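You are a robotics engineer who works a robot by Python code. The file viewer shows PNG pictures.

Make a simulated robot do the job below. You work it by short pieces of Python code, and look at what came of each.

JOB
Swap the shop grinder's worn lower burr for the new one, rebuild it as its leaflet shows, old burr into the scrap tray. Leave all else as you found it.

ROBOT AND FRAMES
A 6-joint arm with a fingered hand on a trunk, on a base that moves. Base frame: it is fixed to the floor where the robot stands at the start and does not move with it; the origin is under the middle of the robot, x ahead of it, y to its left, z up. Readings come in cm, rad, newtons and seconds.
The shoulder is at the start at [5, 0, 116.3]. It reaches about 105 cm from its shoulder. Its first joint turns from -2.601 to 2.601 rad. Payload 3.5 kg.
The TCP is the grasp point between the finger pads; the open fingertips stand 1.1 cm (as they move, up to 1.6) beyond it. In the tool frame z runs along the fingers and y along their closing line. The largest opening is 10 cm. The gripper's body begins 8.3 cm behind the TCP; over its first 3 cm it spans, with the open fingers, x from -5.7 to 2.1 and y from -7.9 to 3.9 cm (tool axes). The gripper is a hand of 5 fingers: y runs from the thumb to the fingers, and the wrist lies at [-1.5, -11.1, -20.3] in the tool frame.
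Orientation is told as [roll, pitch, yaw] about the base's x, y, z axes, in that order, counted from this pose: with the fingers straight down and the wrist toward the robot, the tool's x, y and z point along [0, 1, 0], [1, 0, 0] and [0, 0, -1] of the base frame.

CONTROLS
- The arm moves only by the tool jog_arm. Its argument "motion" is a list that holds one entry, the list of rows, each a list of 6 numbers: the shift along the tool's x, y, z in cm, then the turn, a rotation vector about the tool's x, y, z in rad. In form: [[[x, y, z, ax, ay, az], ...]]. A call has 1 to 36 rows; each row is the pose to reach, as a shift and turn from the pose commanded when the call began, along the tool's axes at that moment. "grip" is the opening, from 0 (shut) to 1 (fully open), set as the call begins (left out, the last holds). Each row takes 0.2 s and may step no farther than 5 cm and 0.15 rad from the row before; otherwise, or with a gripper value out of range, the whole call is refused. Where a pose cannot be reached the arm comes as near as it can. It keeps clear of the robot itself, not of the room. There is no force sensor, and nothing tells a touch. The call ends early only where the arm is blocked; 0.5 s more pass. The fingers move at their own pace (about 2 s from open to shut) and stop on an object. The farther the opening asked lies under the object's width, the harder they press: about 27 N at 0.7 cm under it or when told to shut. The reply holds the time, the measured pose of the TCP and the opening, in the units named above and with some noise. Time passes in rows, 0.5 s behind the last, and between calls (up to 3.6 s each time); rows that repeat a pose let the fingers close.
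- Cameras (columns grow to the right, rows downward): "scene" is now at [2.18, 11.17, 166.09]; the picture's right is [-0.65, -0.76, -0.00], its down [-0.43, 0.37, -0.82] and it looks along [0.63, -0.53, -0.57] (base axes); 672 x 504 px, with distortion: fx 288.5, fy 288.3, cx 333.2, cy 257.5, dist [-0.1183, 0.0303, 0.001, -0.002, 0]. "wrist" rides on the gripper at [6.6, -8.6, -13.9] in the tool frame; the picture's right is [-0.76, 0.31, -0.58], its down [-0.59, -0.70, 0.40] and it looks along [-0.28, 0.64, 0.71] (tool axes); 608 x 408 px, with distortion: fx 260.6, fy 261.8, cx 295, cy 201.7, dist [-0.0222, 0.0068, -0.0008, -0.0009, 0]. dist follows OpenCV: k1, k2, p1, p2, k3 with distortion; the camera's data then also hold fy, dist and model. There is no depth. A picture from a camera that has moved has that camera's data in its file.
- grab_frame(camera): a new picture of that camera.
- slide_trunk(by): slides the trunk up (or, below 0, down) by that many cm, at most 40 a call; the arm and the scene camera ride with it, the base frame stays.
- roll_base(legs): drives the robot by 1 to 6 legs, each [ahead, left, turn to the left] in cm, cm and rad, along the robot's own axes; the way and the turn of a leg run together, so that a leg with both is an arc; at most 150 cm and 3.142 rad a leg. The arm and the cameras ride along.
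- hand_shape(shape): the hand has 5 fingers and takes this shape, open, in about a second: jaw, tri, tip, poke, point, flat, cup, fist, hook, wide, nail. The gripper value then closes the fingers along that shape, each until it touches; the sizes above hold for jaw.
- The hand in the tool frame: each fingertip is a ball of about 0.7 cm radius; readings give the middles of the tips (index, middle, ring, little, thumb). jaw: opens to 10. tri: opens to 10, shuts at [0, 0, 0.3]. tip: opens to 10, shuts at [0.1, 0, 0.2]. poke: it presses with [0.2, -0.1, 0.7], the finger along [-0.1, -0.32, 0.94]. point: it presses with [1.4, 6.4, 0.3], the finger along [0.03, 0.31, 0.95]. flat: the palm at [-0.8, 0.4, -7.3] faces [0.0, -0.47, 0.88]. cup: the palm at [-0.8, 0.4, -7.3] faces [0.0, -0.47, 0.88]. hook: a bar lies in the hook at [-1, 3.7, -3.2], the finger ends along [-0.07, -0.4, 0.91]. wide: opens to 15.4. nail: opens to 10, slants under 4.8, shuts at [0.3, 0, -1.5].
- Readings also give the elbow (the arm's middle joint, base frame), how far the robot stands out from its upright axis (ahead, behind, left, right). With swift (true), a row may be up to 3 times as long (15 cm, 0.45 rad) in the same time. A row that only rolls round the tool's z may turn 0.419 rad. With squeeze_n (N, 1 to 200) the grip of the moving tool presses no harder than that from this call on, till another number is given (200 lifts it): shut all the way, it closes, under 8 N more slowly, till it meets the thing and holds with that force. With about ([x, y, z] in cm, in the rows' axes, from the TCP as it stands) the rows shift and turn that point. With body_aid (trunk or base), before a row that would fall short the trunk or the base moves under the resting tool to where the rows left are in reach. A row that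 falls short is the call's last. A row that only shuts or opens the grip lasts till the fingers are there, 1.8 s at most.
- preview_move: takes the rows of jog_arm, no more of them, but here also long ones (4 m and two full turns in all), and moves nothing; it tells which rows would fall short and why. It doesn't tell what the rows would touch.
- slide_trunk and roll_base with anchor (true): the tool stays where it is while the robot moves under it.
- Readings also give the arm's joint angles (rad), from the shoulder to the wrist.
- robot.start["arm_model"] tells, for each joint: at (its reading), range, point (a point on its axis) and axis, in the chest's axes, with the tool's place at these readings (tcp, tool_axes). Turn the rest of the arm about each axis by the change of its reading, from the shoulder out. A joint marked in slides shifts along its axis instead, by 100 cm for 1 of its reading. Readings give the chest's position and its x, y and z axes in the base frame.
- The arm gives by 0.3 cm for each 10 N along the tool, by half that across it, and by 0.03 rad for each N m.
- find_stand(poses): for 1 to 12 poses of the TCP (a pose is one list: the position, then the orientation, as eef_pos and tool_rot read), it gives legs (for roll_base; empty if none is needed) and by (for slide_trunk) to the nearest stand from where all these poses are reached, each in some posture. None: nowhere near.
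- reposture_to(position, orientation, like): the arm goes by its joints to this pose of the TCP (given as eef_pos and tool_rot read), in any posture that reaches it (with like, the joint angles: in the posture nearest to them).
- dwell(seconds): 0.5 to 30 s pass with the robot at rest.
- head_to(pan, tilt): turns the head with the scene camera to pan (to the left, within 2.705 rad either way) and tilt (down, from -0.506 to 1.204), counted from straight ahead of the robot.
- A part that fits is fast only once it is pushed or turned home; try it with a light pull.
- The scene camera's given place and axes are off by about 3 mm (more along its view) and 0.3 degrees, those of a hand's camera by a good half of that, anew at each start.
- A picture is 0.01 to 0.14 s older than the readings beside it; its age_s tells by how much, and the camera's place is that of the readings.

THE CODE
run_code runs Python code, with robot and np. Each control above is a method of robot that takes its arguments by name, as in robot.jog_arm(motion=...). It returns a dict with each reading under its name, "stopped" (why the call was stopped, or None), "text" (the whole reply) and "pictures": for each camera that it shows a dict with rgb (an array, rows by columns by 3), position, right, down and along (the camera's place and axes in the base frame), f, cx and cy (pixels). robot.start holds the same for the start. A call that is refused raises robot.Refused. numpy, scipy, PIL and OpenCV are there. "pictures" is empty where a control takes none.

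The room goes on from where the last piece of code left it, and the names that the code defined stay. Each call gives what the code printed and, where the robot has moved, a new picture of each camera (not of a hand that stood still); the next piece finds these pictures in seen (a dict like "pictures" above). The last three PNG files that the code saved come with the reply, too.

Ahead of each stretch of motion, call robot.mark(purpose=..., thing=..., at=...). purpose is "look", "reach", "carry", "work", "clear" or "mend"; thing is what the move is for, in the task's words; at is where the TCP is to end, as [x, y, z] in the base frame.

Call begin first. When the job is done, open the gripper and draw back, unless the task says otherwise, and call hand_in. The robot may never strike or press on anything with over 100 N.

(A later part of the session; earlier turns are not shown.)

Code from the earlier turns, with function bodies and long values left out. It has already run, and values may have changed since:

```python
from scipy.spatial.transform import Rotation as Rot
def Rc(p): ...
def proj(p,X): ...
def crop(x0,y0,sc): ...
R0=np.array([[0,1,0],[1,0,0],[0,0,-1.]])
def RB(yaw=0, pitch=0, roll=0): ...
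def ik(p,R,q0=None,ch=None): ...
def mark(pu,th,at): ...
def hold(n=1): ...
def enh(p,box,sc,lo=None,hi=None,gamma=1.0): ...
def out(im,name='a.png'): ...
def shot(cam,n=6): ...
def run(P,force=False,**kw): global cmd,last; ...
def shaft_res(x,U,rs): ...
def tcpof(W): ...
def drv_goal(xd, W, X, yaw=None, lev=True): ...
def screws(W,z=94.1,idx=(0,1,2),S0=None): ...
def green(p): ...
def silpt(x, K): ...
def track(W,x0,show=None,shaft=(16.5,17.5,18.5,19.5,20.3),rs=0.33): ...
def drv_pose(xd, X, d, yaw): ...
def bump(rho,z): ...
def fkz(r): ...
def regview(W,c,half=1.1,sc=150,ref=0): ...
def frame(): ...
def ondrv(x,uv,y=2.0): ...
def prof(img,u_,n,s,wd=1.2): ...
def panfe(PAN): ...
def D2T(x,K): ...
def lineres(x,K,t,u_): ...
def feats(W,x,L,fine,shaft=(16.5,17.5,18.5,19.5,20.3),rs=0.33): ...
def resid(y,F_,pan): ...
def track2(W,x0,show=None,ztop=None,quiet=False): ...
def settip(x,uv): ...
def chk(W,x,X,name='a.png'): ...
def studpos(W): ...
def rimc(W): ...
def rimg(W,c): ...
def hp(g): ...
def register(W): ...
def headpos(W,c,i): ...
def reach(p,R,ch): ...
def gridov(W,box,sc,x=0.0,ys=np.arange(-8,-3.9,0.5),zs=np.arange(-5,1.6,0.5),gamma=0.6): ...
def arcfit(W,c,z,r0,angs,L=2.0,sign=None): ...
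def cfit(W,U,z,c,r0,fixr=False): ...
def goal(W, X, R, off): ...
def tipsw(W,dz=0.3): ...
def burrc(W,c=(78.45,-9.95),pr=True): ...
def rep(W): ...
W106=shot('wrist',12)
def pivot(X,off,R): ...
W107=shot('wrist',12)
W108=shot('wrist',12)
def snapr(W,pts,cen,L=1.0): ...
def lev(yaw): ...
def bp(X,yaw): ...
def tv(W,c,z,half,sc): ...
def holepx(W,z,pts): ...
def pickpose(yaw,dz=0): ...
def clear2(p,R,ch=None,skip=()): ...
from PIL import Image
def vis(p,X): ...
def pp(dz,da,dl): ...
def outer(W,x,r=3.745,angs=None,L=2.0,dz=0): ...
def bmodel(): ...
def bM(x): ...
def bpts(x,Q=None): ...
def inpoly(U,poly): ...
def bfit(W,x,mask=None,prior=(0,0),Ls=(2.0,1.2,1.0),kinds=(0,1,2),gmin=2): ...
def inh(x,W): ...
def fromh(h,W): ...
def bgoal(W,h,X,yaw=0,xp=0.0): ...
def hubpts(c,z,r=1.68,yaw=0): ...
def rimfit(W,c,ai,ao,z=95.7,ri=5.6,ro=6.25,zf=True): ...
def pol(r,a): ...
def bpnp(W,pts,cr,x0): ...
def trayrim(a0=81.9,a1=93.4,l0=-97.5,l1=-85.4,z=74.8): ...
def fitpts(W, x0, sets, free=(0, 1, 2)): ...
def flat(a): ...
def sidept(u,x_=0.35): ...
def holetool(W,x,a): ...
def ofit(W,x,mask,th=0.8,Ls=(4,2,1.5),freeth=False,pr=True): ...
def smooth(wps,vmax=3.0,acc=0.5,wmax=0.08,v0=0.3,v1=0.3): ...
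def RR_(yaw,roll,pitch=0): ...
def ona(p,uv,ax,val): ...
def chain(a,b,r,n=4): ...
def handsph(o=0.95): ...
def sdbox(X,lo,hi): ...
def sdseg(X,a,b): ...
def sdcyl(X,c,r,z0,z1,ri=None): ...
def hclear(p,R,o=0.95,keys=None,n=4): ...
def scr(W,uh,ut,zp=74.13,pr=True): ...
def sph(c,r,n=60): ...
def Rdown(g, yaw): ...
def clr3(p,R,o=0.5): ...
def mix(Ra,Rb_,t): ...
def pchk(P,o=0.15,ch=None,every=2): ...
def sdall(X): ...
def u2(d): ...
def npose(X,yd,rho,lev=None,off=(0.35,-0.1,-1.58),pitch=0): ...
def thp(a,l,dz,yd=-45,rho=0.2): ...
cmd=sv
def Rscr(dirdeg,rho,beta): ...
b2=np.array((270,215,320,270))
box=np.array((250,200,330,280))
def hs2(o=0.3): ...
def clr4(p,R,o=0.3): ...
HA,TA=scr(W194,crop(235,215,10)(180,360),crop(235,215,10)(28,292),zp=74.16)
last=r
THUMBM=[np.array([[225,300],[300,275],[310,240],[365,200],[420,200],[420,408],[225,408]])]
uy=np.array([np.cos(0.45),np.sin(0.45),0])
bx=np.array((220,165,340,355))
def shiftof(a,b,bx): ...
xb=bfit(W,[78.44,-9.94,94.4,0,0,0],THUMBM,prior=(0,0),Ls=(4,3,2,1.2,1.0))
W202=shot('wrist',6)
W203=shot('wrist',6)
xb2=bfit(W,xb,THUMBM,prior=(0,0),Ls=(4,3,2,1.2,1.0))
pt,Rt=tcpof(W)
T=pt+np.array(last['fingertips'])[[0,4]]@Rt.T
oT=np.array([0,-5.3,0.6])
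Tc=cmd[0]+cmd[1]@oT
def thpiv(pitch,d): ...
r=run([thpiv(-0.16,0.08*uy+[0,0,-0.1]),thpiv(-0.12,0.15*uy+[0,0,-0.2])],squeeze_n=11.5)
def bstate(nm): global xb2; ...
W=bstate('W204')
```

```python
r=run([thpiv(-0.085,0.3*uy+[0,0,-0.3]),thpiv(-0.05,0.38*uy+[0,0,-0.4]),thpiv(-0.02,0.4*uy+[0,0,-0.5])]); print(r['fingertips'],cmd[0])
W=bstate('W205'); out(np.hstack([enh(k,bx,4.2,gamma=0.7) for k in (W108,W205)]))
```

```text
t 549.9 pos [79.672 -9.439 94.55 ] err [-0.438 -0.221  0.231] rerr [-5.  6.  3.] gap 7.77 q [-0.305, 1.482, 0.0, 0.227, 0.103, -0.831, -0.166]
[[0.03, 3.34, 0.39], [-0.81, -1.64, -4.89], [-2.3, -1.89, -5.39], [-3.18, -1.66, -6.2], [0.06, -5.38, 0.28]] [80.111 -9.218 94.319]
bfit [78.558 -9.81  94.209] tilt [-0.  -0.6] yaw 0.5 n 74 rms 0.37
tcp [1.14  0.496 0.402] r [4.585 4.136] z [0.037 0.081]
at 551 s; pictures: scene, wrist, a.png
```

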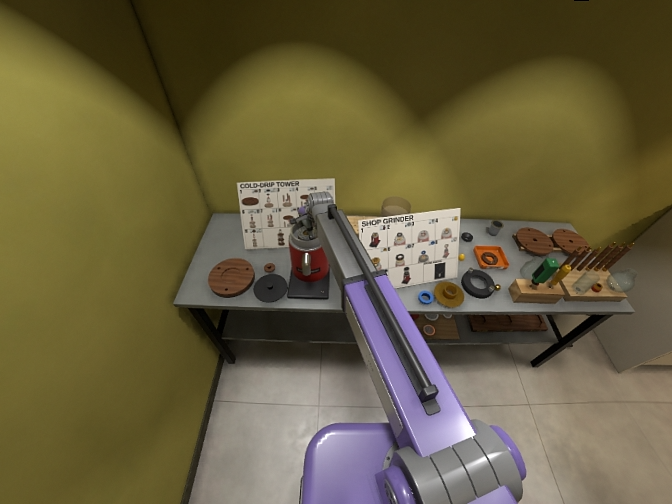

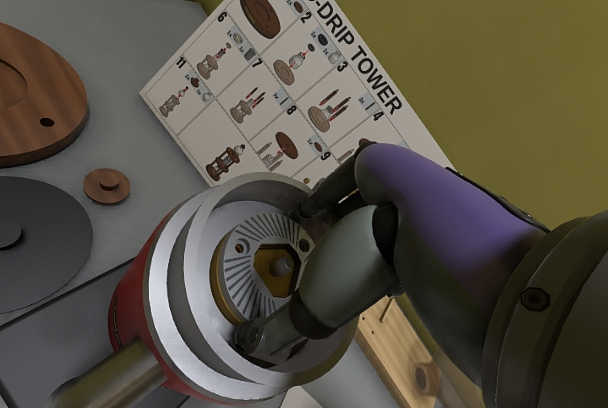

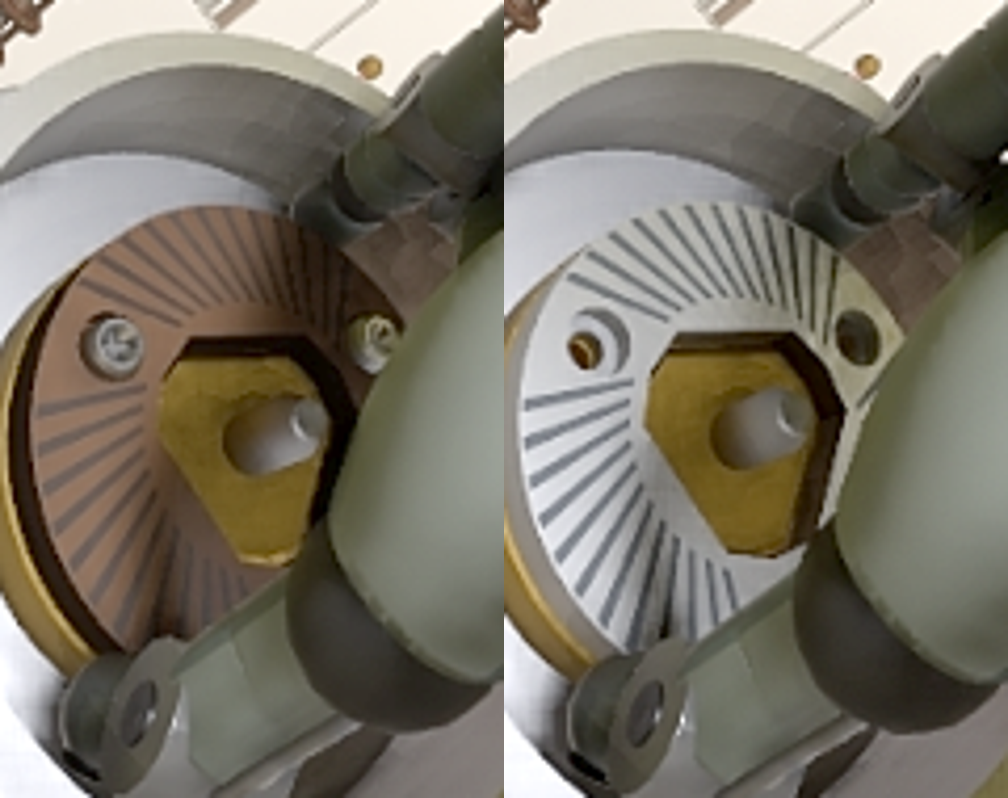

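```python
R=cmd[1]; p=cmd[0]-0.5*uy+[0,0,-0.2]
r=run([(cmd[0]+[0,0,-0.2],R),(p,R),(p,R)],grip=0,squeeze_n=20); print(r['fingertips'])
W=bstate('W206')
mark('carry','new burr',p+[0,0,2.6])
r=run([(p+[0,0,0.3],R),(p+[0,0,0.8]-0.1*uy,R),(p+[0,0,1.6]-0.3*uy,R),(p+[0,0,2.6]-0.5*uy,R)]); print(r['fingertips'])
xb2[2]+=2.3; W=bstate('W207'); out(np.hstack([enh(k,bx,4.2,gamma=0.7) for k in (W206,W207)]))
```

```text
t 553.9 pos [79.537 -9.615 94.36 ] err [-0.124 -0.179  0.241] rerr [-7.  8.  1.] gap 6.93 q [-0.305, 1.48, 0.0, 0.223, 0.099, -0.829, -0.164]
[[0.05, 3.24, 0.38], [-0.81, -1.64, -4.89], [-2.3, -1.89, -5.39], [-3.18, -1.66, -6.2], [0.07, -5.17, 0.26]]
bfit [78.445 -9.887 94.381] tilt [-0.  -0.1] yaw 0.6 n 75 rms 0.4
tcp [0.991 0.365 0.148] r [4.294 4.118] z [-0.211 -0.145]
t 555.2 pos [79.27  -9.631 96.8  ] err [0.06  0.022 0.081] rerr [-0.  1. -1.] gap 6.5 q [-0.305, 1.513, 0.0, 0.216, 0.099, -0.852, -0.162]
[[0.02, 3.73, 0.33], [-0.81, -1.64, -4.89], [-2.3, -1.89, -5.39], [-3.18, -1.66, -6.2], [0.09, -4.53, 0.3]]
bfit [78.683 -9.752 96.749] tilt [1.  0.4] yaw 2.4 n 59 rms 0.37
tcp [0.618 0.188 0.067] r [4.374 3.886] z [-0.203 -0.306]
at 555 s; pictures: scene, wrist, a.png
```

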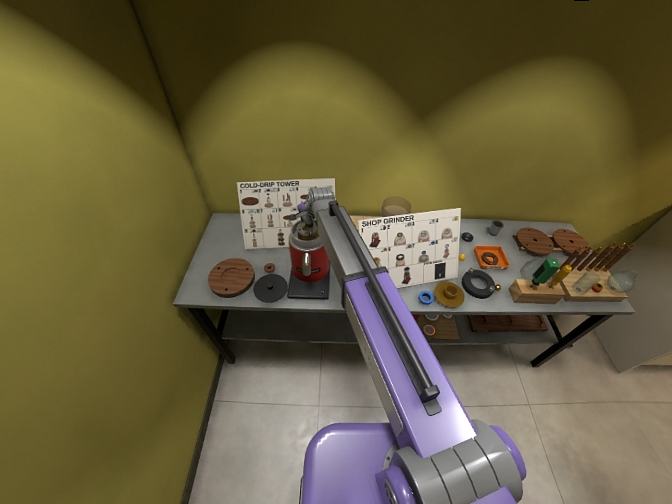

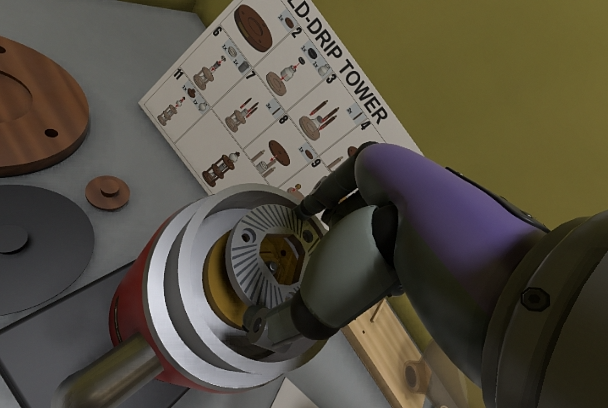

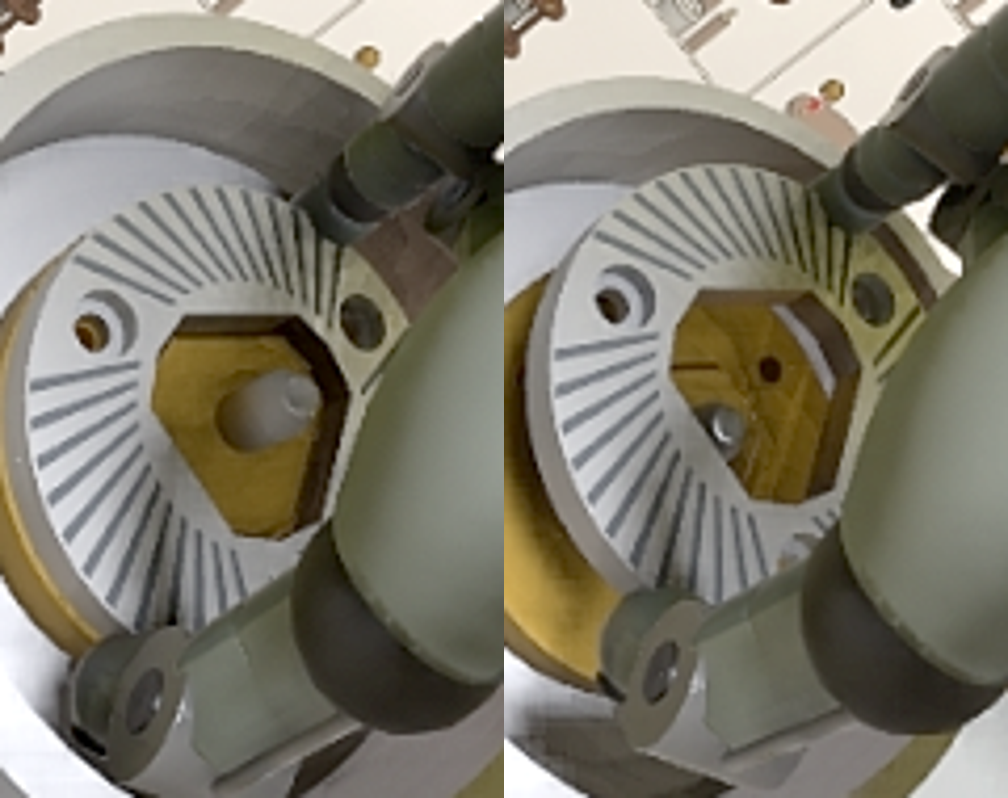

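```python
R=cmd[1].copy(); Rl=RB(0.45,-0.01)
tgt=np.array([66.2,-24.0,0])+0.6*uy+[0,0,74.0]
P=smooth([((78.6,-10.4,99),R),((72,-19,99.5),R),((67.5,-23,93),Rl),((66.9,-23.6,82),Rl),(tgt,Rl)],vmax=3.5,acc=0.45,v1=0.4)
print([min(hclear(p+R_@[0,0,1.8],R_,3.6,keys=['spout','body','shop'],n=1)[0][0],9) for p,R_ in P][::2])
mark('carry','new burr',tgt)
r=run(P); print(r['fingertips'])
W208=shot('wrist',6); pt,Rt=tcpof(W208)
xb2=bfit(W208,[*(pt-0.6*uy+[0,0,-0.07]),0,0,0.04],THUMBM,prior=(0,0),Ls=(4,3,2,1.2,1.0)); print(pt-xb2[:3])
```

```text
[3.46, 5.3, 5.62, 5.77, 3.26, 3.08, 3.3, 3.09, 2.59, 2.48]
t 559.4 pos [ 66.914 -23.721  74.09 ] err [0.173 0.018 0.09 ] rerr [-4.  1.  3.] gap 6.38 q [-0.131, 1.115, 0.0, 0.124, 0.368, -0.511, -0.56]
[[0.07, 3.81, 0.41], [-0.81, -1.64, -4.89], [-2.3, -1.89, -5.39], [-3.18, -1.66, -6.2], [0.11, -4.36, 0.26]]
bfit [ 66.493 -23.773  73.899] tilt [-0.2  1.3] yaw 2.3 n 84 rms 0.44
[0.386 0.052 0.306]
at 559 s; pictures: scene, wrist
```

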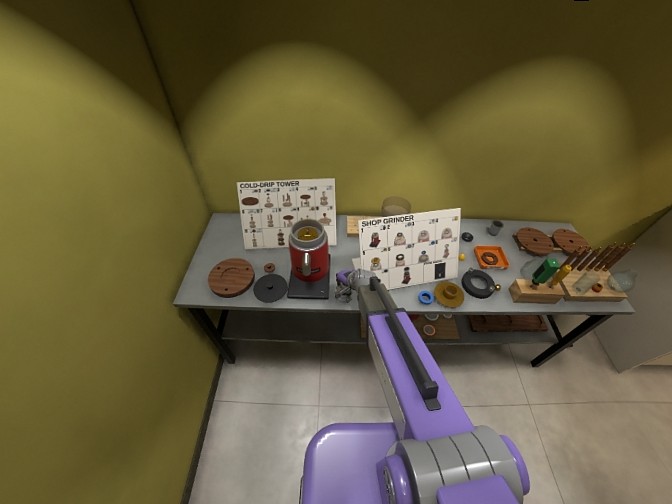

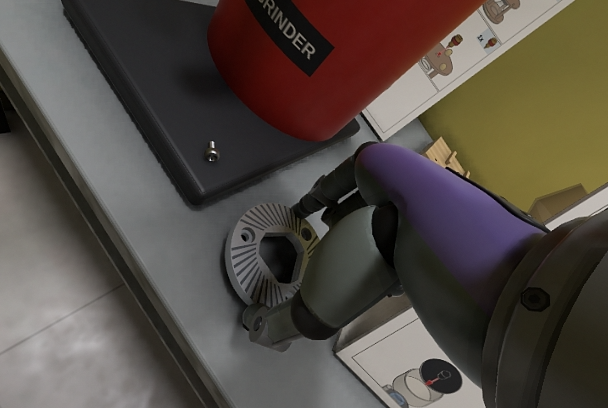

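```python
p=cmd[0]+[-0.15,-0.1,-0.72]
r=run([((cmd[0]+p)/2,Rl),(p,Rl)])
mark('clear','new burr',p+[0,1,5])
r=run(hold(3),grip=0.9); print(r['fingertips'][0],r['fingertips'][4])
W209=shot('wrist',4)
RV=RB(np.radians(54-90))
p2=np.array([65.4,-19.5,78.0])
P=smooth([(p+[0,0.1,2.0],Rl),((66.0,-22,77.5),mix(Rl,RV,0.4)),(p2,RV)],vmax=2.5,acc=0.5,wmax=0.14)
print([min(hclear(p_+R_@[0,0,1.8],R_,3.9,keys=['spout','body','shop','plate'],n=1)[0][0],9) for p_,R_ in P])
pt,Rt=tcpof(W209); xB=bfit(W209,[66.3,-23.9,72.8,0,0,0.04],THUMBM,prior=(0,0),Ls=(4,3,2,1.2,1.0))
```

```text
t 560.2 pos [ 66.622 -23.828  73.38 ] err [0.032 0.011 0.1  ] rerr [-4.  1.  3.] gap 6.38 q [-0.131, 1.103, 0.0, 0.126, 0.375, -0.499, -0.572]
t 561.9 pos [ 66.583 -23.871  73.38 ] err [-0.008 -0.032  0.1  ] rerr [-4.  1.  3.] gap 9.09 q [-0.131, 1.103, 0.0, 0.126, 0.377, -0.499, -0.572]
[0.03, 5.07, 0.1] [0.04, -5.29, 0.28]
[1.92, 2.49, 2.62, 2.83, 3.32, 3.97, 4.29, 3.87, 3.57, 3.47, 3.27, 2.87, 2.68]
bfit [ 66.092 -23.876  72.794] tilt [0.4 0.5] yaw 2.3 n 82 rms 0.35
at 562 s; pictures: scene, wrist
```

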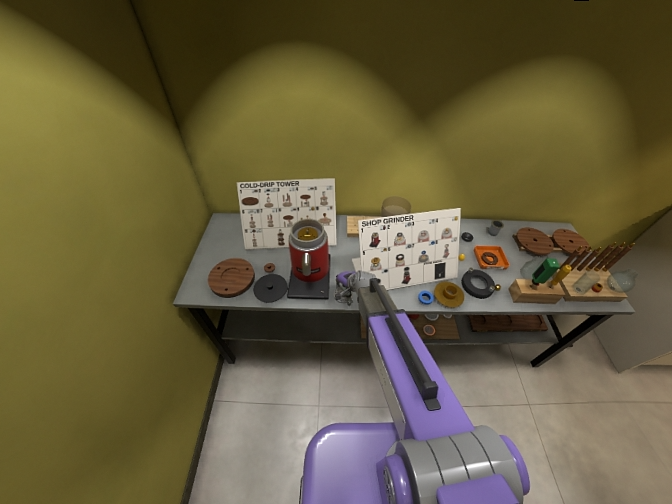

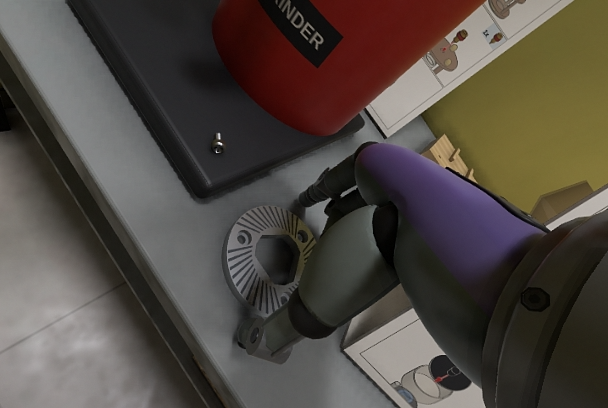

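```python
for p,R in P: print(p.round(2), Rot.from_matrix(R@R0.T).as_euler('xyz').round(2))
W210=shot('wrist'); S198=shot('scene')
Image.fromarray(W210['rgb']).resize((1216,816),Image.BICUBIC).save('/tmp/a.png')
Image.fromarray(S198['rgb']).resize((1344,1008),Image.BICUBIC).save('/tmp/b.png')
print(last['fingertips'], last['finger_gap'])
```

```text
[ 66.59 -23.83  73.79] [-0.   -0.01  0.45]
[ 66.59 -23.78  74.76] [-0.   -0.01  0.45]
[ 66.58 -23.68  75.58] [ 0.   -0.01  0.4 ]
[ 66.47 -23.37  76.23] [ 0.   -0.01  0.3 ]
[ 66.25 -22.77  76.96] [ 0.   -0.01  0.17]
[ 66.02 -22.07  77.47] [ 0.   -0.01  0.03]
[ 65.9  -21.62  77.64] [ 0.  -0.  -0.1]
[ 65.77 -21.15  77.78] [ 0.   -0.   -0.23]
[ 65.66 -20.65  77.89] [ 0.   -0.   -0.36]
[ 65.56 -20.21  77.96] [ 0.   -0.   -0.47]
[ 65.48 -19.87  77.99] [ 0.   -0.   -0.55]
[ 65.43 -19.63  78.  ] [ 0.  -0.  -0.6]
[ 65.4 -19.5  78. ] [ 0.    0.   -0.63]
[[0.03, 5.07, 0.1], [-0.73, -1.22, -3.17], [-2.36, -1.77, -4.09], [-3.26, -1.55, -4.95], [0.04, -5.29, 0.28]] 9.09
at 562 s; pictures: a.png, b.png
```

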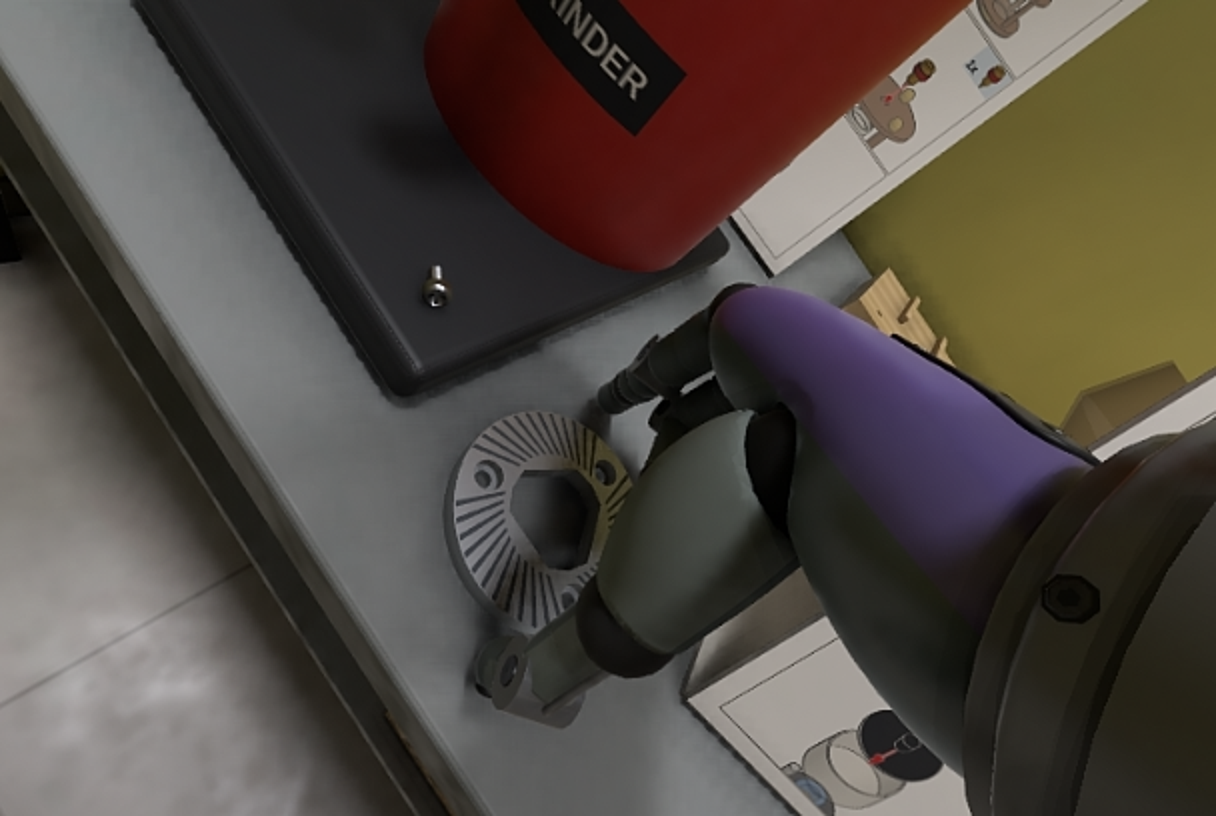

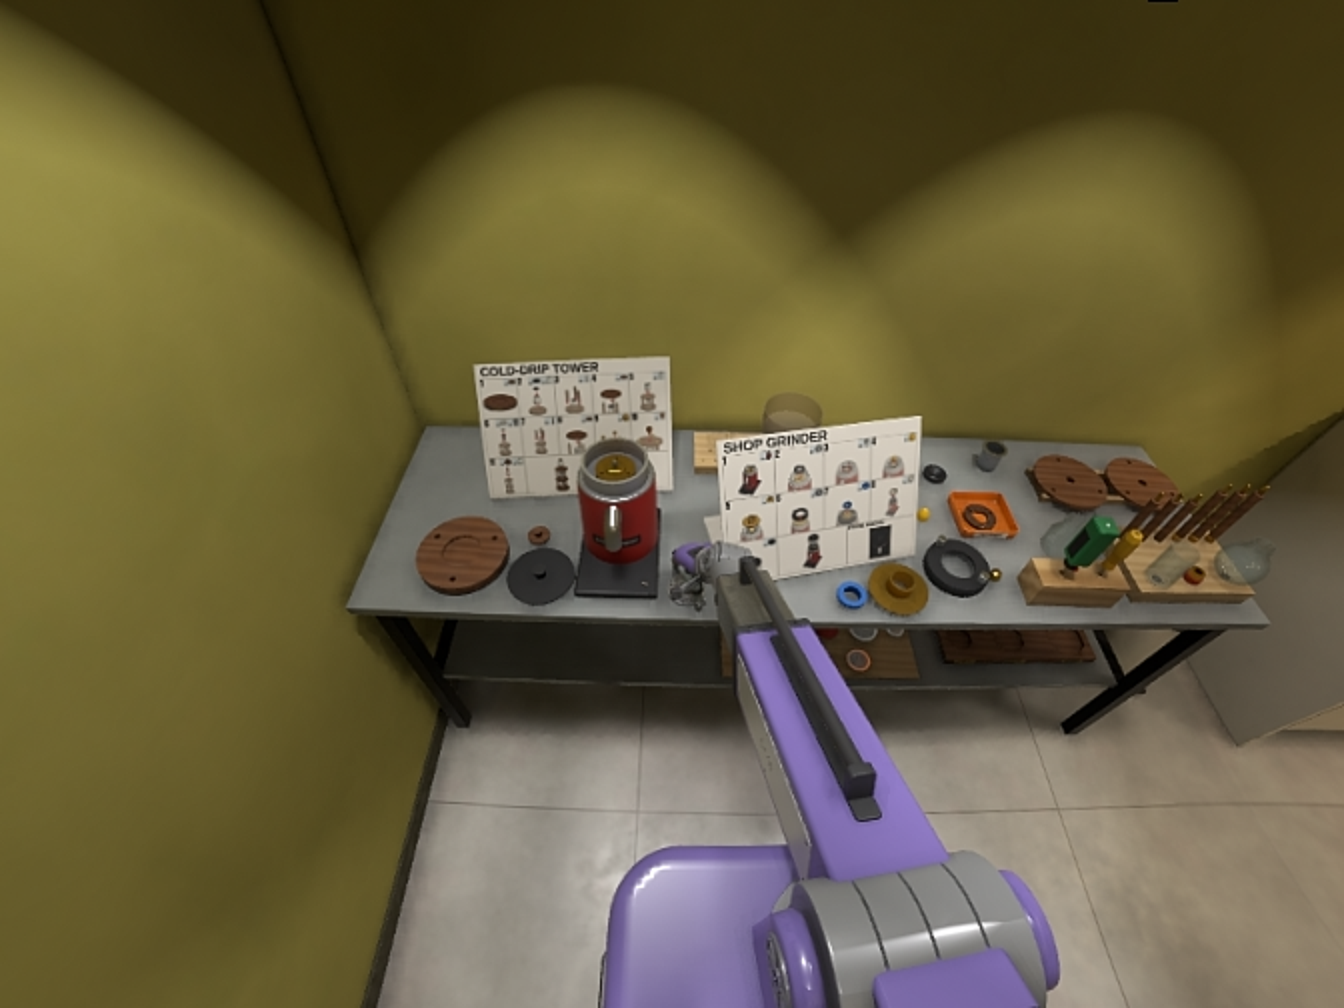

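```python
r=run(P)
mark('reach','screw on the foot plate',(65.5,-16.2,73.3))
r=robot.hand_shape(shape='nail'); last=r
print(r['fingertips'],r['finger_gap'])
W211=shot('wrist')
Image.fromarray(W211['rgb']).resize((1216,816),Image.BICUBIC).save('/tmp/a.png')
print(proj(W211,HA))
```

```text
t 564.9 pos [ 65.239 -19.513  77.93 ] err [-0.161 -0.013 -0.07 ] rerr [2. 3. 1.] gap 9.09 q [-0.415, 1.196, 0.0, 0.134, -0.688, -0.972, 1.401]
[[0.01, 5.5, 0.04], [-0.73, -1.22, -3.17], [-2.39, -1.64, -3.98], [-3.34, -1.58, -4.9], [0.02, -5.84, 0.31]] 9.96
[220.723 261.052]
at 566 s; pictures: scene, wrist, a.png
```

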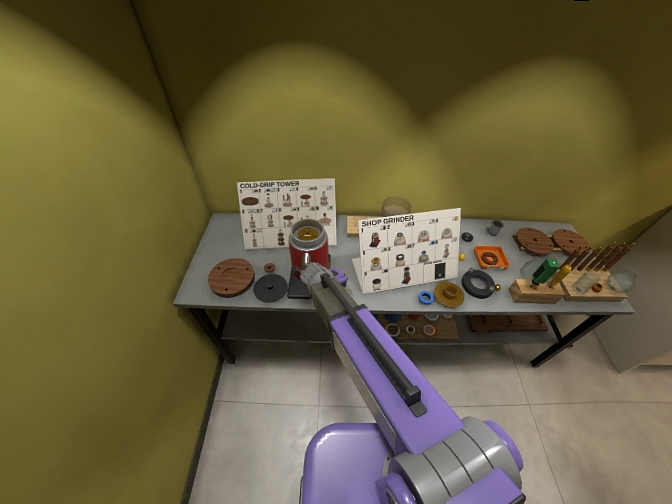

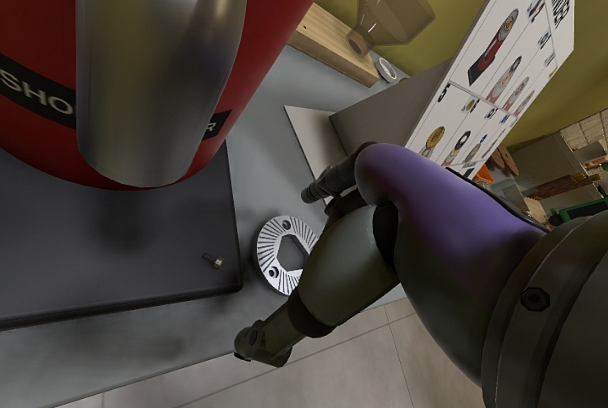

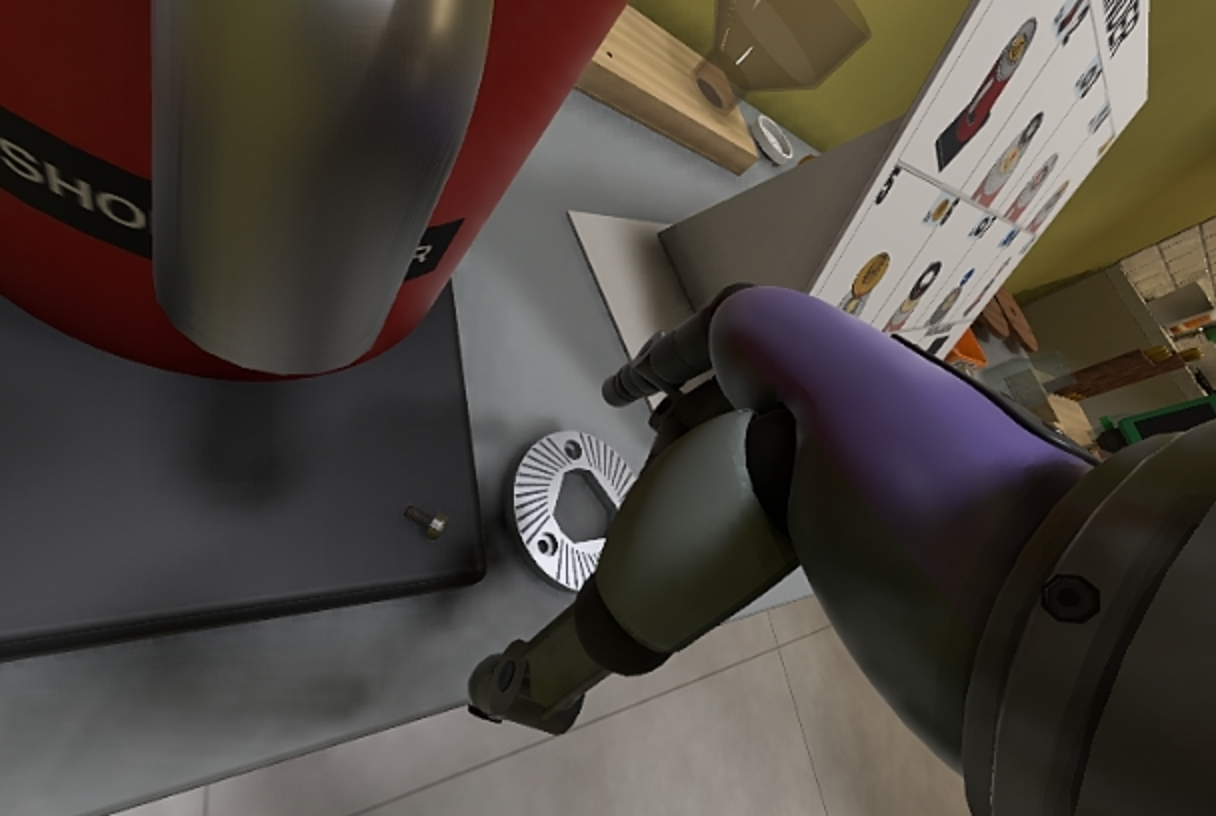

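```python
bx=(195,245,235,280)
out(enh(W211,bx,24),'a.png')
bx2=(200,125,240,160)
out(enh(W210,bx2,24),'b.png')
xB=bfit(W211,xB,mask=[THUMBM] if not isinstance(THUMBM,list) else THUMBM,prior=(20,0))
print(type(THUMBM),THUMBM)
```

```text
bfit [ 66.17  -23.62   72.783] tilt [0.8 0.9] yaw 2.3 n 61 rms 0.31
<class 'list'> [array([[225, 300],
       [300, 275],
       [310, 240],
       [365, 200],
       [420, 200],
       [420, 408],
       [225, 408]])]
at 566 s; pictures: a.png, b.png
```

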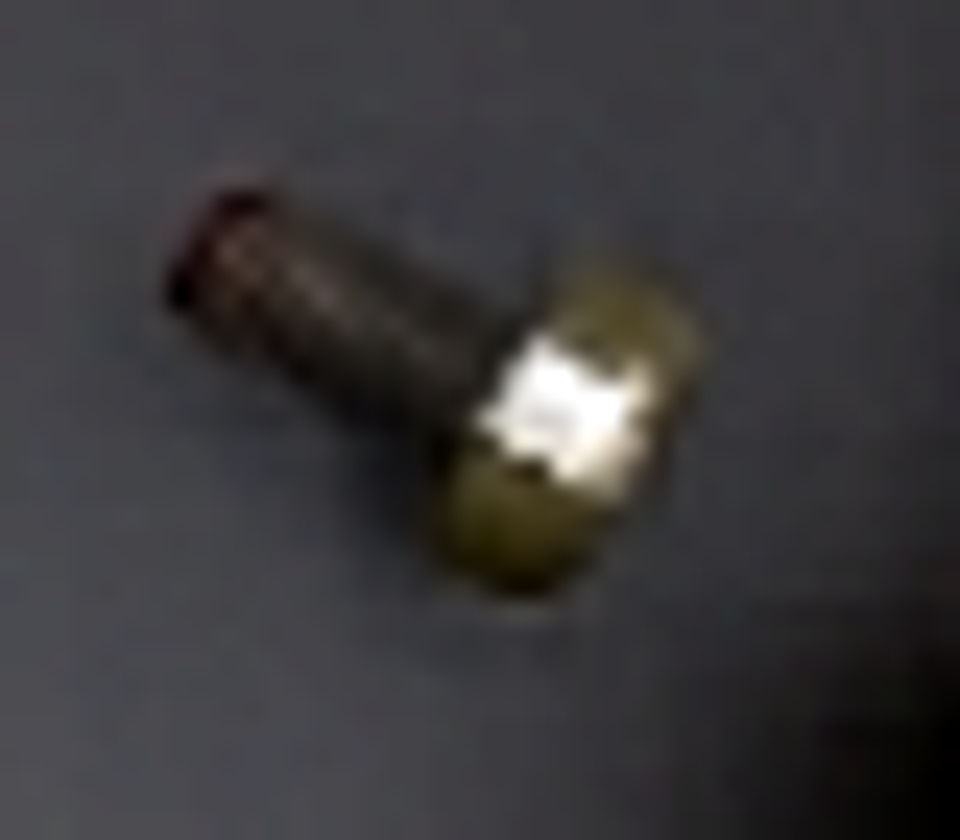

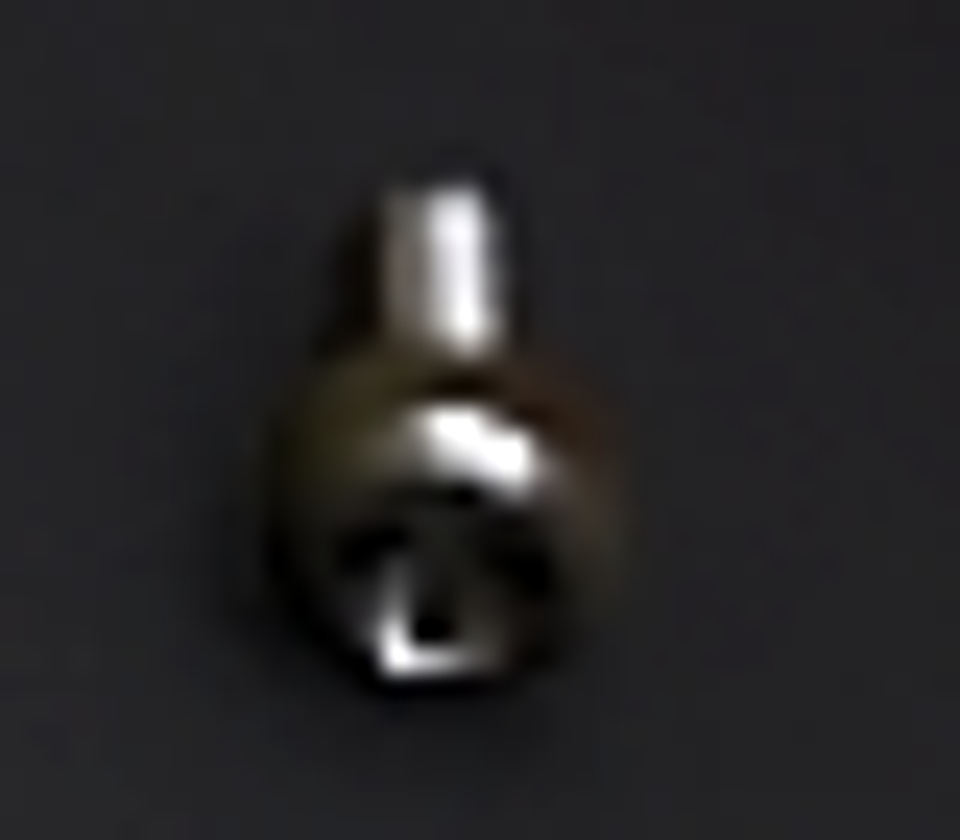

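```python
c=crop(195,245,24)
H1,T1=scr(W211,c(570,430),c(215,250))
c2=crop(200,125,24)
H2,T2=scr(W210,c2(445,510),c2(420,235))
d1=np.degrees(np.arctan2(*(T1-H1)[1::-1]))
for yd in (-40,-36,-32):
    RV=RB(np.radians(yd))
    p,R=goal(W211,[H1[0],H1[1],74.13],RV,[0.3,0.1,-0.42])
    print(yd,p,hclear(p,R,0.5,keys=['spout','body','rim']), ik(p,R))
```

```text
head [ 65.488 -15.824  74.55 ] tip [ 66.108 -14.932  74.33 ] len 1.11 dir 55.0 | tool [ 2.964 -1.882  3.505] [ 4.051 -1.901  3.725]
head [ 65.456 -15.964  74.55 ] tip [ 66.047 -15.099  74.33 ] len 1.07 dir 56.0 | tool [ 7.546  2.448 -1.034] [ 8.067  3.356 -0.811]
-40 [ 65.324 -16.149  73.665] [(1.91, 'spout', [-1.5, -5.0, -13.0]), (3.66, 'body', [0.9, 4.6, -8.0]), (8.03, 'rim', [0.8, 2.3, -11.3])] (array([-0.475,  1.142,  0.   ,  0.171, -0.731, -1.008,  1.561]), [])
-36 [ 65.336 -16.167  73.665] [(2.13, 'spout', [0.8, -1.0, -10.0]), (3.36, 'body', [0.9, 4.6, -8.0]), (7.94, 'rim', [0.8, 2.3, -11.3])] (array([-0.468,  1.138,  0.   ,  0.165, -0.731, -0.959,  1.502]), [])
-32 [ 65.35  -16.185  73.665] [(2.2, 'spout', [0.8, -1.0, -10.0]), (3.07, 'body', [0.9, 4.6, -8.0]), (7.85, 'rim', [0.8, 2.3, -11.3])] (array([-0.46 ,  1.134,  0.   ,  0.159, -0.727, -0.909,  1.44 ]), [])
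at 566 s; pictures: none, as the robot has not moved
```

```python
RV=RB(np.radians(-35))
p,R=goal(W211,[H1[0],H1[1],74.13],RV,[0.3,0.1,-0.42])
P=smooth([(p+[0,-1.0,3.0],R),(p+[0,0,0.75],R)],vmax=1.2,acc=0.25)
print(len(P),[hclear(a,b,2.0,keys=['spout','body'],n=1)[0][0] for a,b in P])
r=run(P+hold(1),grip=0.16,squeeze_n=5)
print(r['fingertips'])
W212=shot('wrist')
out(enh(W212,box,12),'a.png'); print(proj(W212,H1),proj(W212,T1))
```

```text
8 [3.83, 3.84, 3.79, 3.18, 2.67, 2.38, 2.22, 2.15]
t 568.1 pos [ 65.614 -19.475  77.71 ] err [ 0.214  0.025 -0.29 ] rerr [-4.  2.  0.] gap 1.87 q [-0.412, 1.192, 0.0, 0.14, -0.695, -0.97, 1.403]
[[0.34, 1.38, -1.55], [-0.86, -1.25, -3.2], [-2.39, -1.64, -3.98], [-3.41, -1.58, -4.9], [0.16, -1.81, -1.63]]
[217.827 268.473] [202.671 260.85 ]
at 568 s; pictures: scene, wrist, a.png
```

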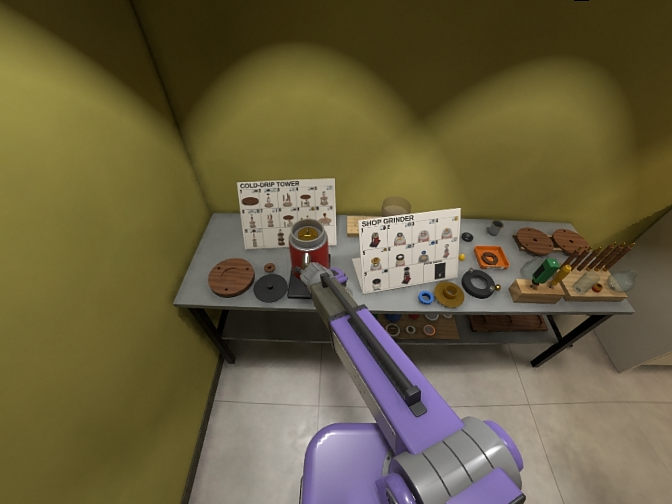

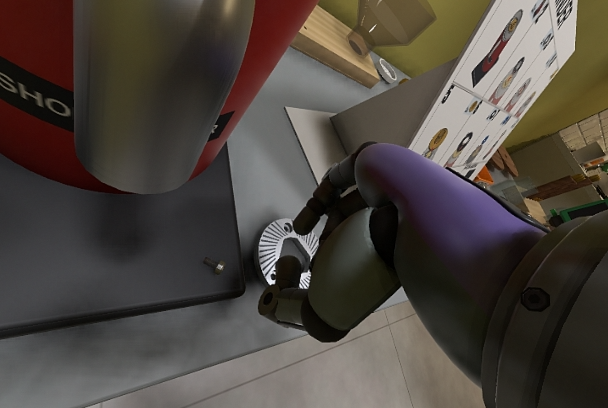

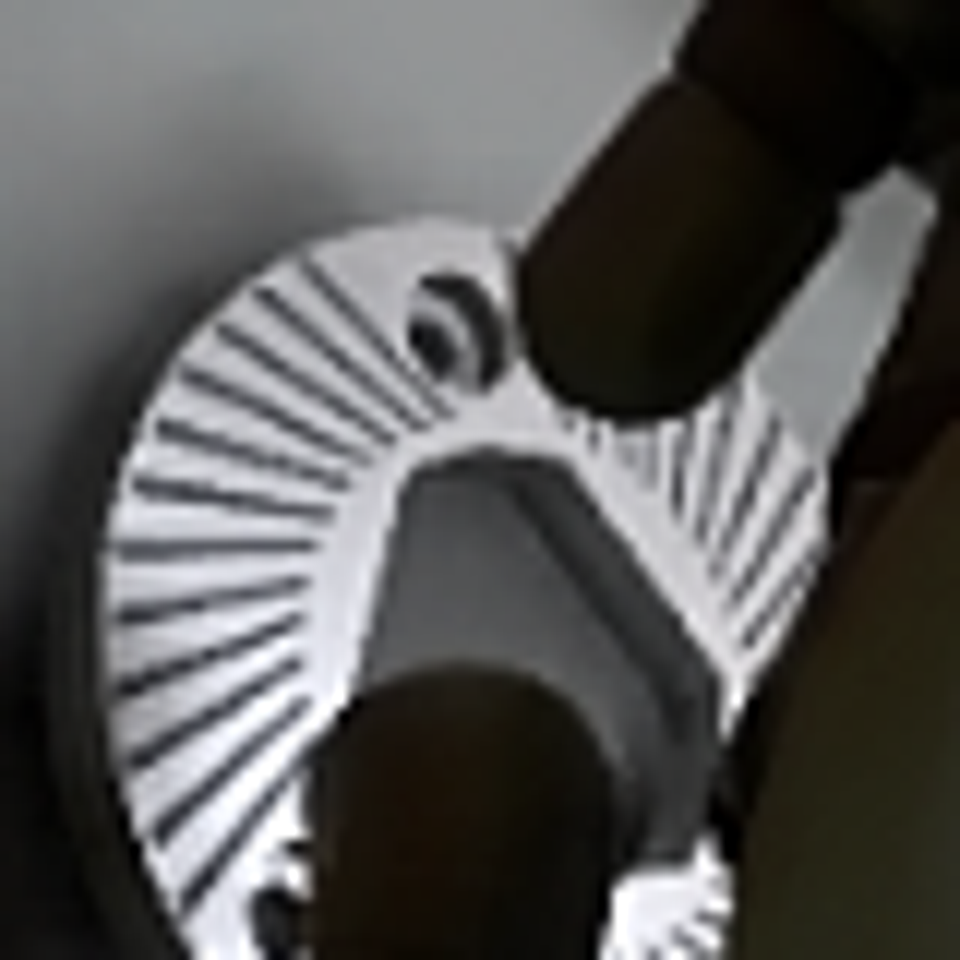

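```python
P=smooth([(p+[0,-1.0,3.0],R),(p+[0,0,0.75],R)],vmax=1.5,acc=0.3)
r=run(P)
W212=shot('wrist')
out(enh(W212,box,12,gamma=0.7),'a.png'); print(proj(W212,H1),proj(W212,T1))
```

```text
t 569.9 pos [ 65.402 -16.295  74.46 ] err [ 0.063 -0.123  0.045] rerr [-4. -2. -5.] gap 1.55 q [-0.466, 1.147, 0.0, 0.161, -0.73, -0.96, 1.484]
[284.335 247.287] [269.565 239.238]
at 570 s; pictures: scene, wrist, a.png
```

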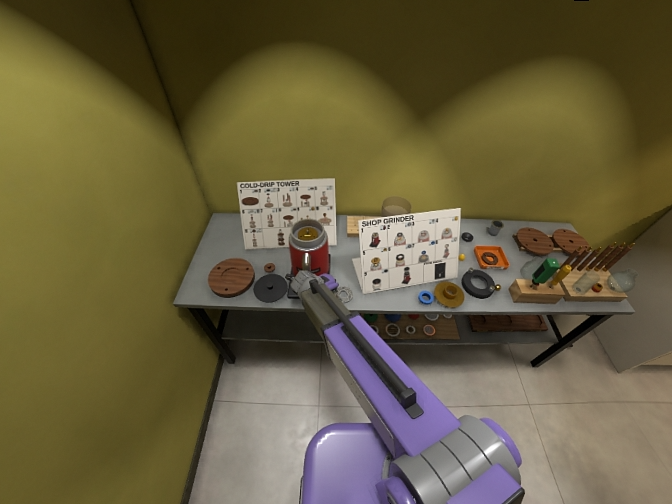

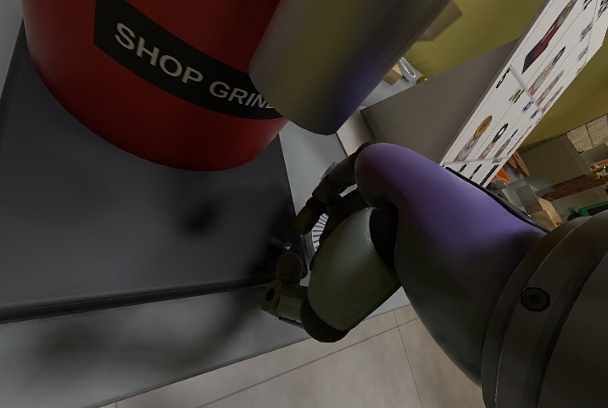

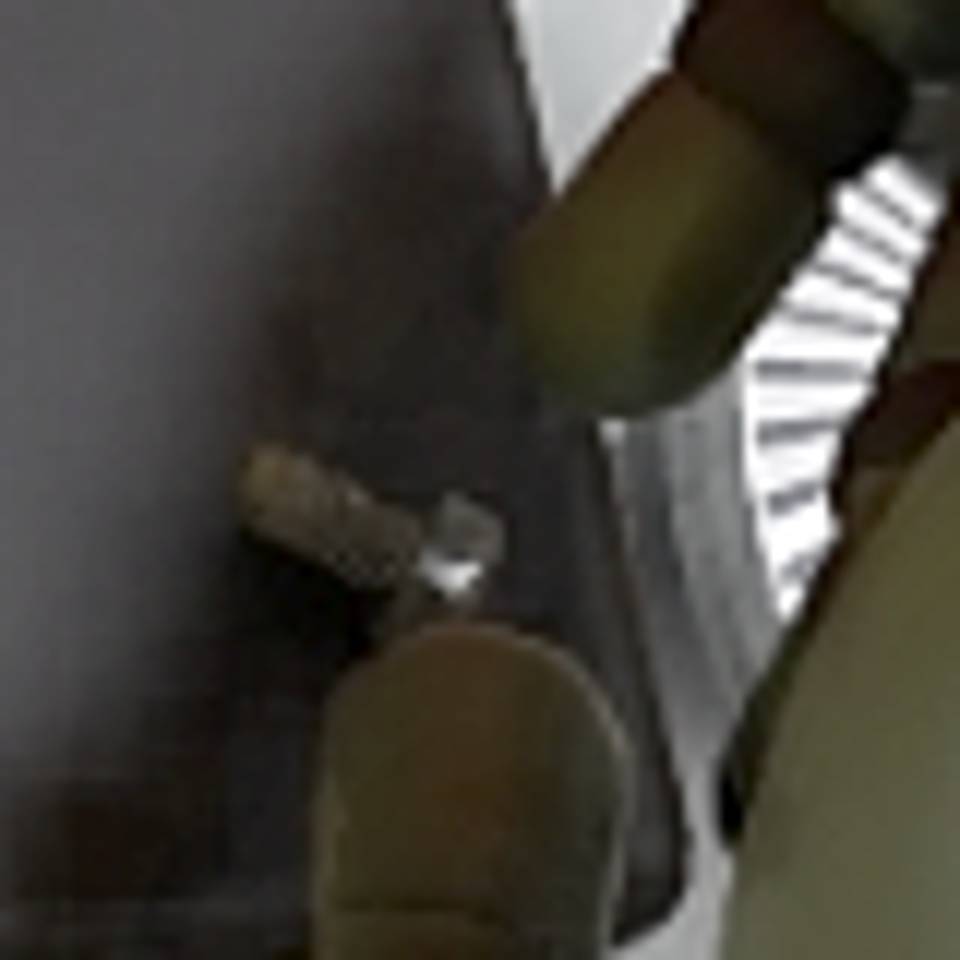

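```python
c=crop(250,200,12)
H1,T1=scr(W212,c(440,585),c(265,478))
p,R=goal(W212,[H1[0],H1[1],74.13],RV,[0.28,0.08,-0.42]); print(p,cmd[0])
P=[(np.array([p[0],p[1],73.9]),R),(np.array([p[0],p[1],73.5]),R),(np.array([p[0],p[1],73.2]),R)]
r=run(P)
W213=shot('wrist')
out(enh(W213,b2,18,gamma=0.7),'a.png'); print(r['fingertips'])
```

```text
head [ 65.419 -15.957  74.55 ] tip [ 66.101 -15.085  74.33 ] len 1.13 dir 52.0 | tool [ 0.277 -0.109 -0.092] [ 1.383 -0.06   0.126]
[ 65.184 -16.066  73.666] [ 65.339 -16.172  74.415]
t 570.9 pos [ 65.278 -16.018  73.5  ] err [0.094 0.048 0.3  ] rerr [ 1. -2.  2.] gap 1.61 q [-0.464, 1.134, 0.0, 0.164, -0.721, -0.939, 1.477]
[[0.37, 1.53, -1.51], [-0.86, -1.25, -3.2], [-2.36, -1.7, -4.12], [-3.41, -1.58, -4.9], [0.13, -1.56, -1.56]]
at 571 s; pictures: scene, wrist, a.png
```

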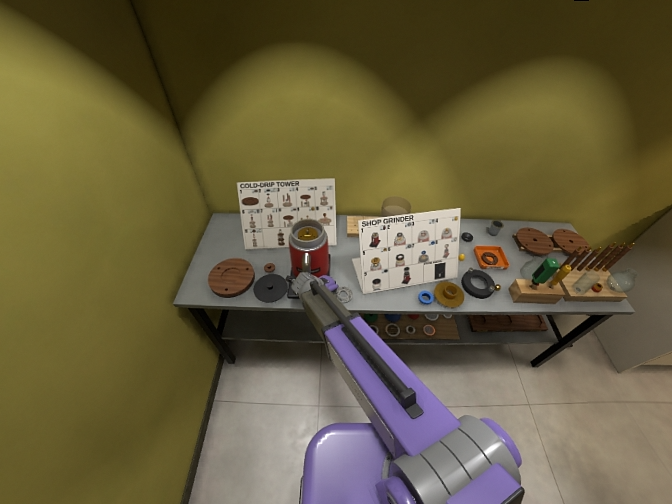

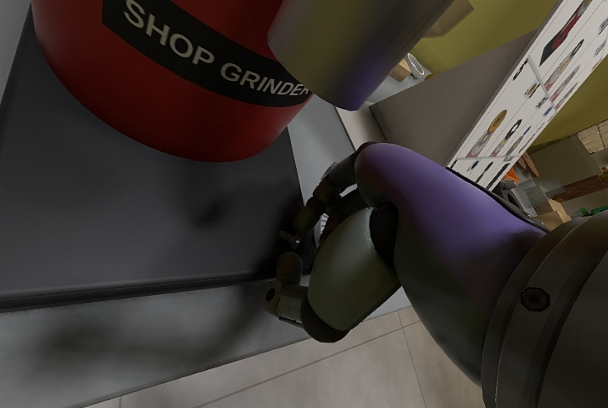

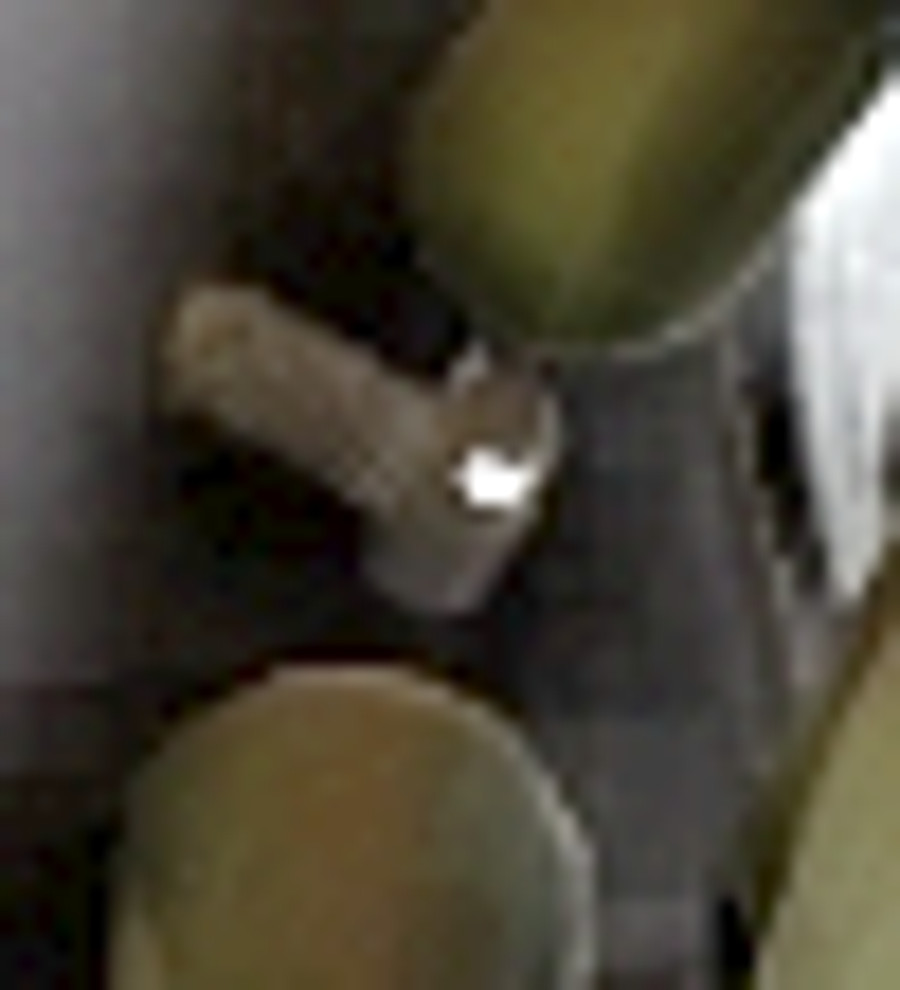

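```python
P=[(cmd[0]+[0,0,-0.07],cmd[1])]*5
r=run(P,grip=0,squeeze_n=5); print(r['fingertips'])
W214=shot('wrist')
out(enh(W214,b2,18,gamma=0.7),'a.png')
```

```text
t 572.5 pos [ 65.19  -16.107  73.46 ] err [ 0.006 -0.041  0.33 ] rerr [ 1. -2.  2.] gap 0.4 q [-0.466, 1.133, 0.0, 0.164, -0.723, -0.937, 1.478]
[[0.39, 0.82, -1.66], [-0.85, -1.53, -3.95], [-2.39, -1.87, -4.74], [-3.26, -1.72, -5.67], [0.16, -1.09, -1.68]]
at 572 s; pictures: scene, wrist, a.png
```

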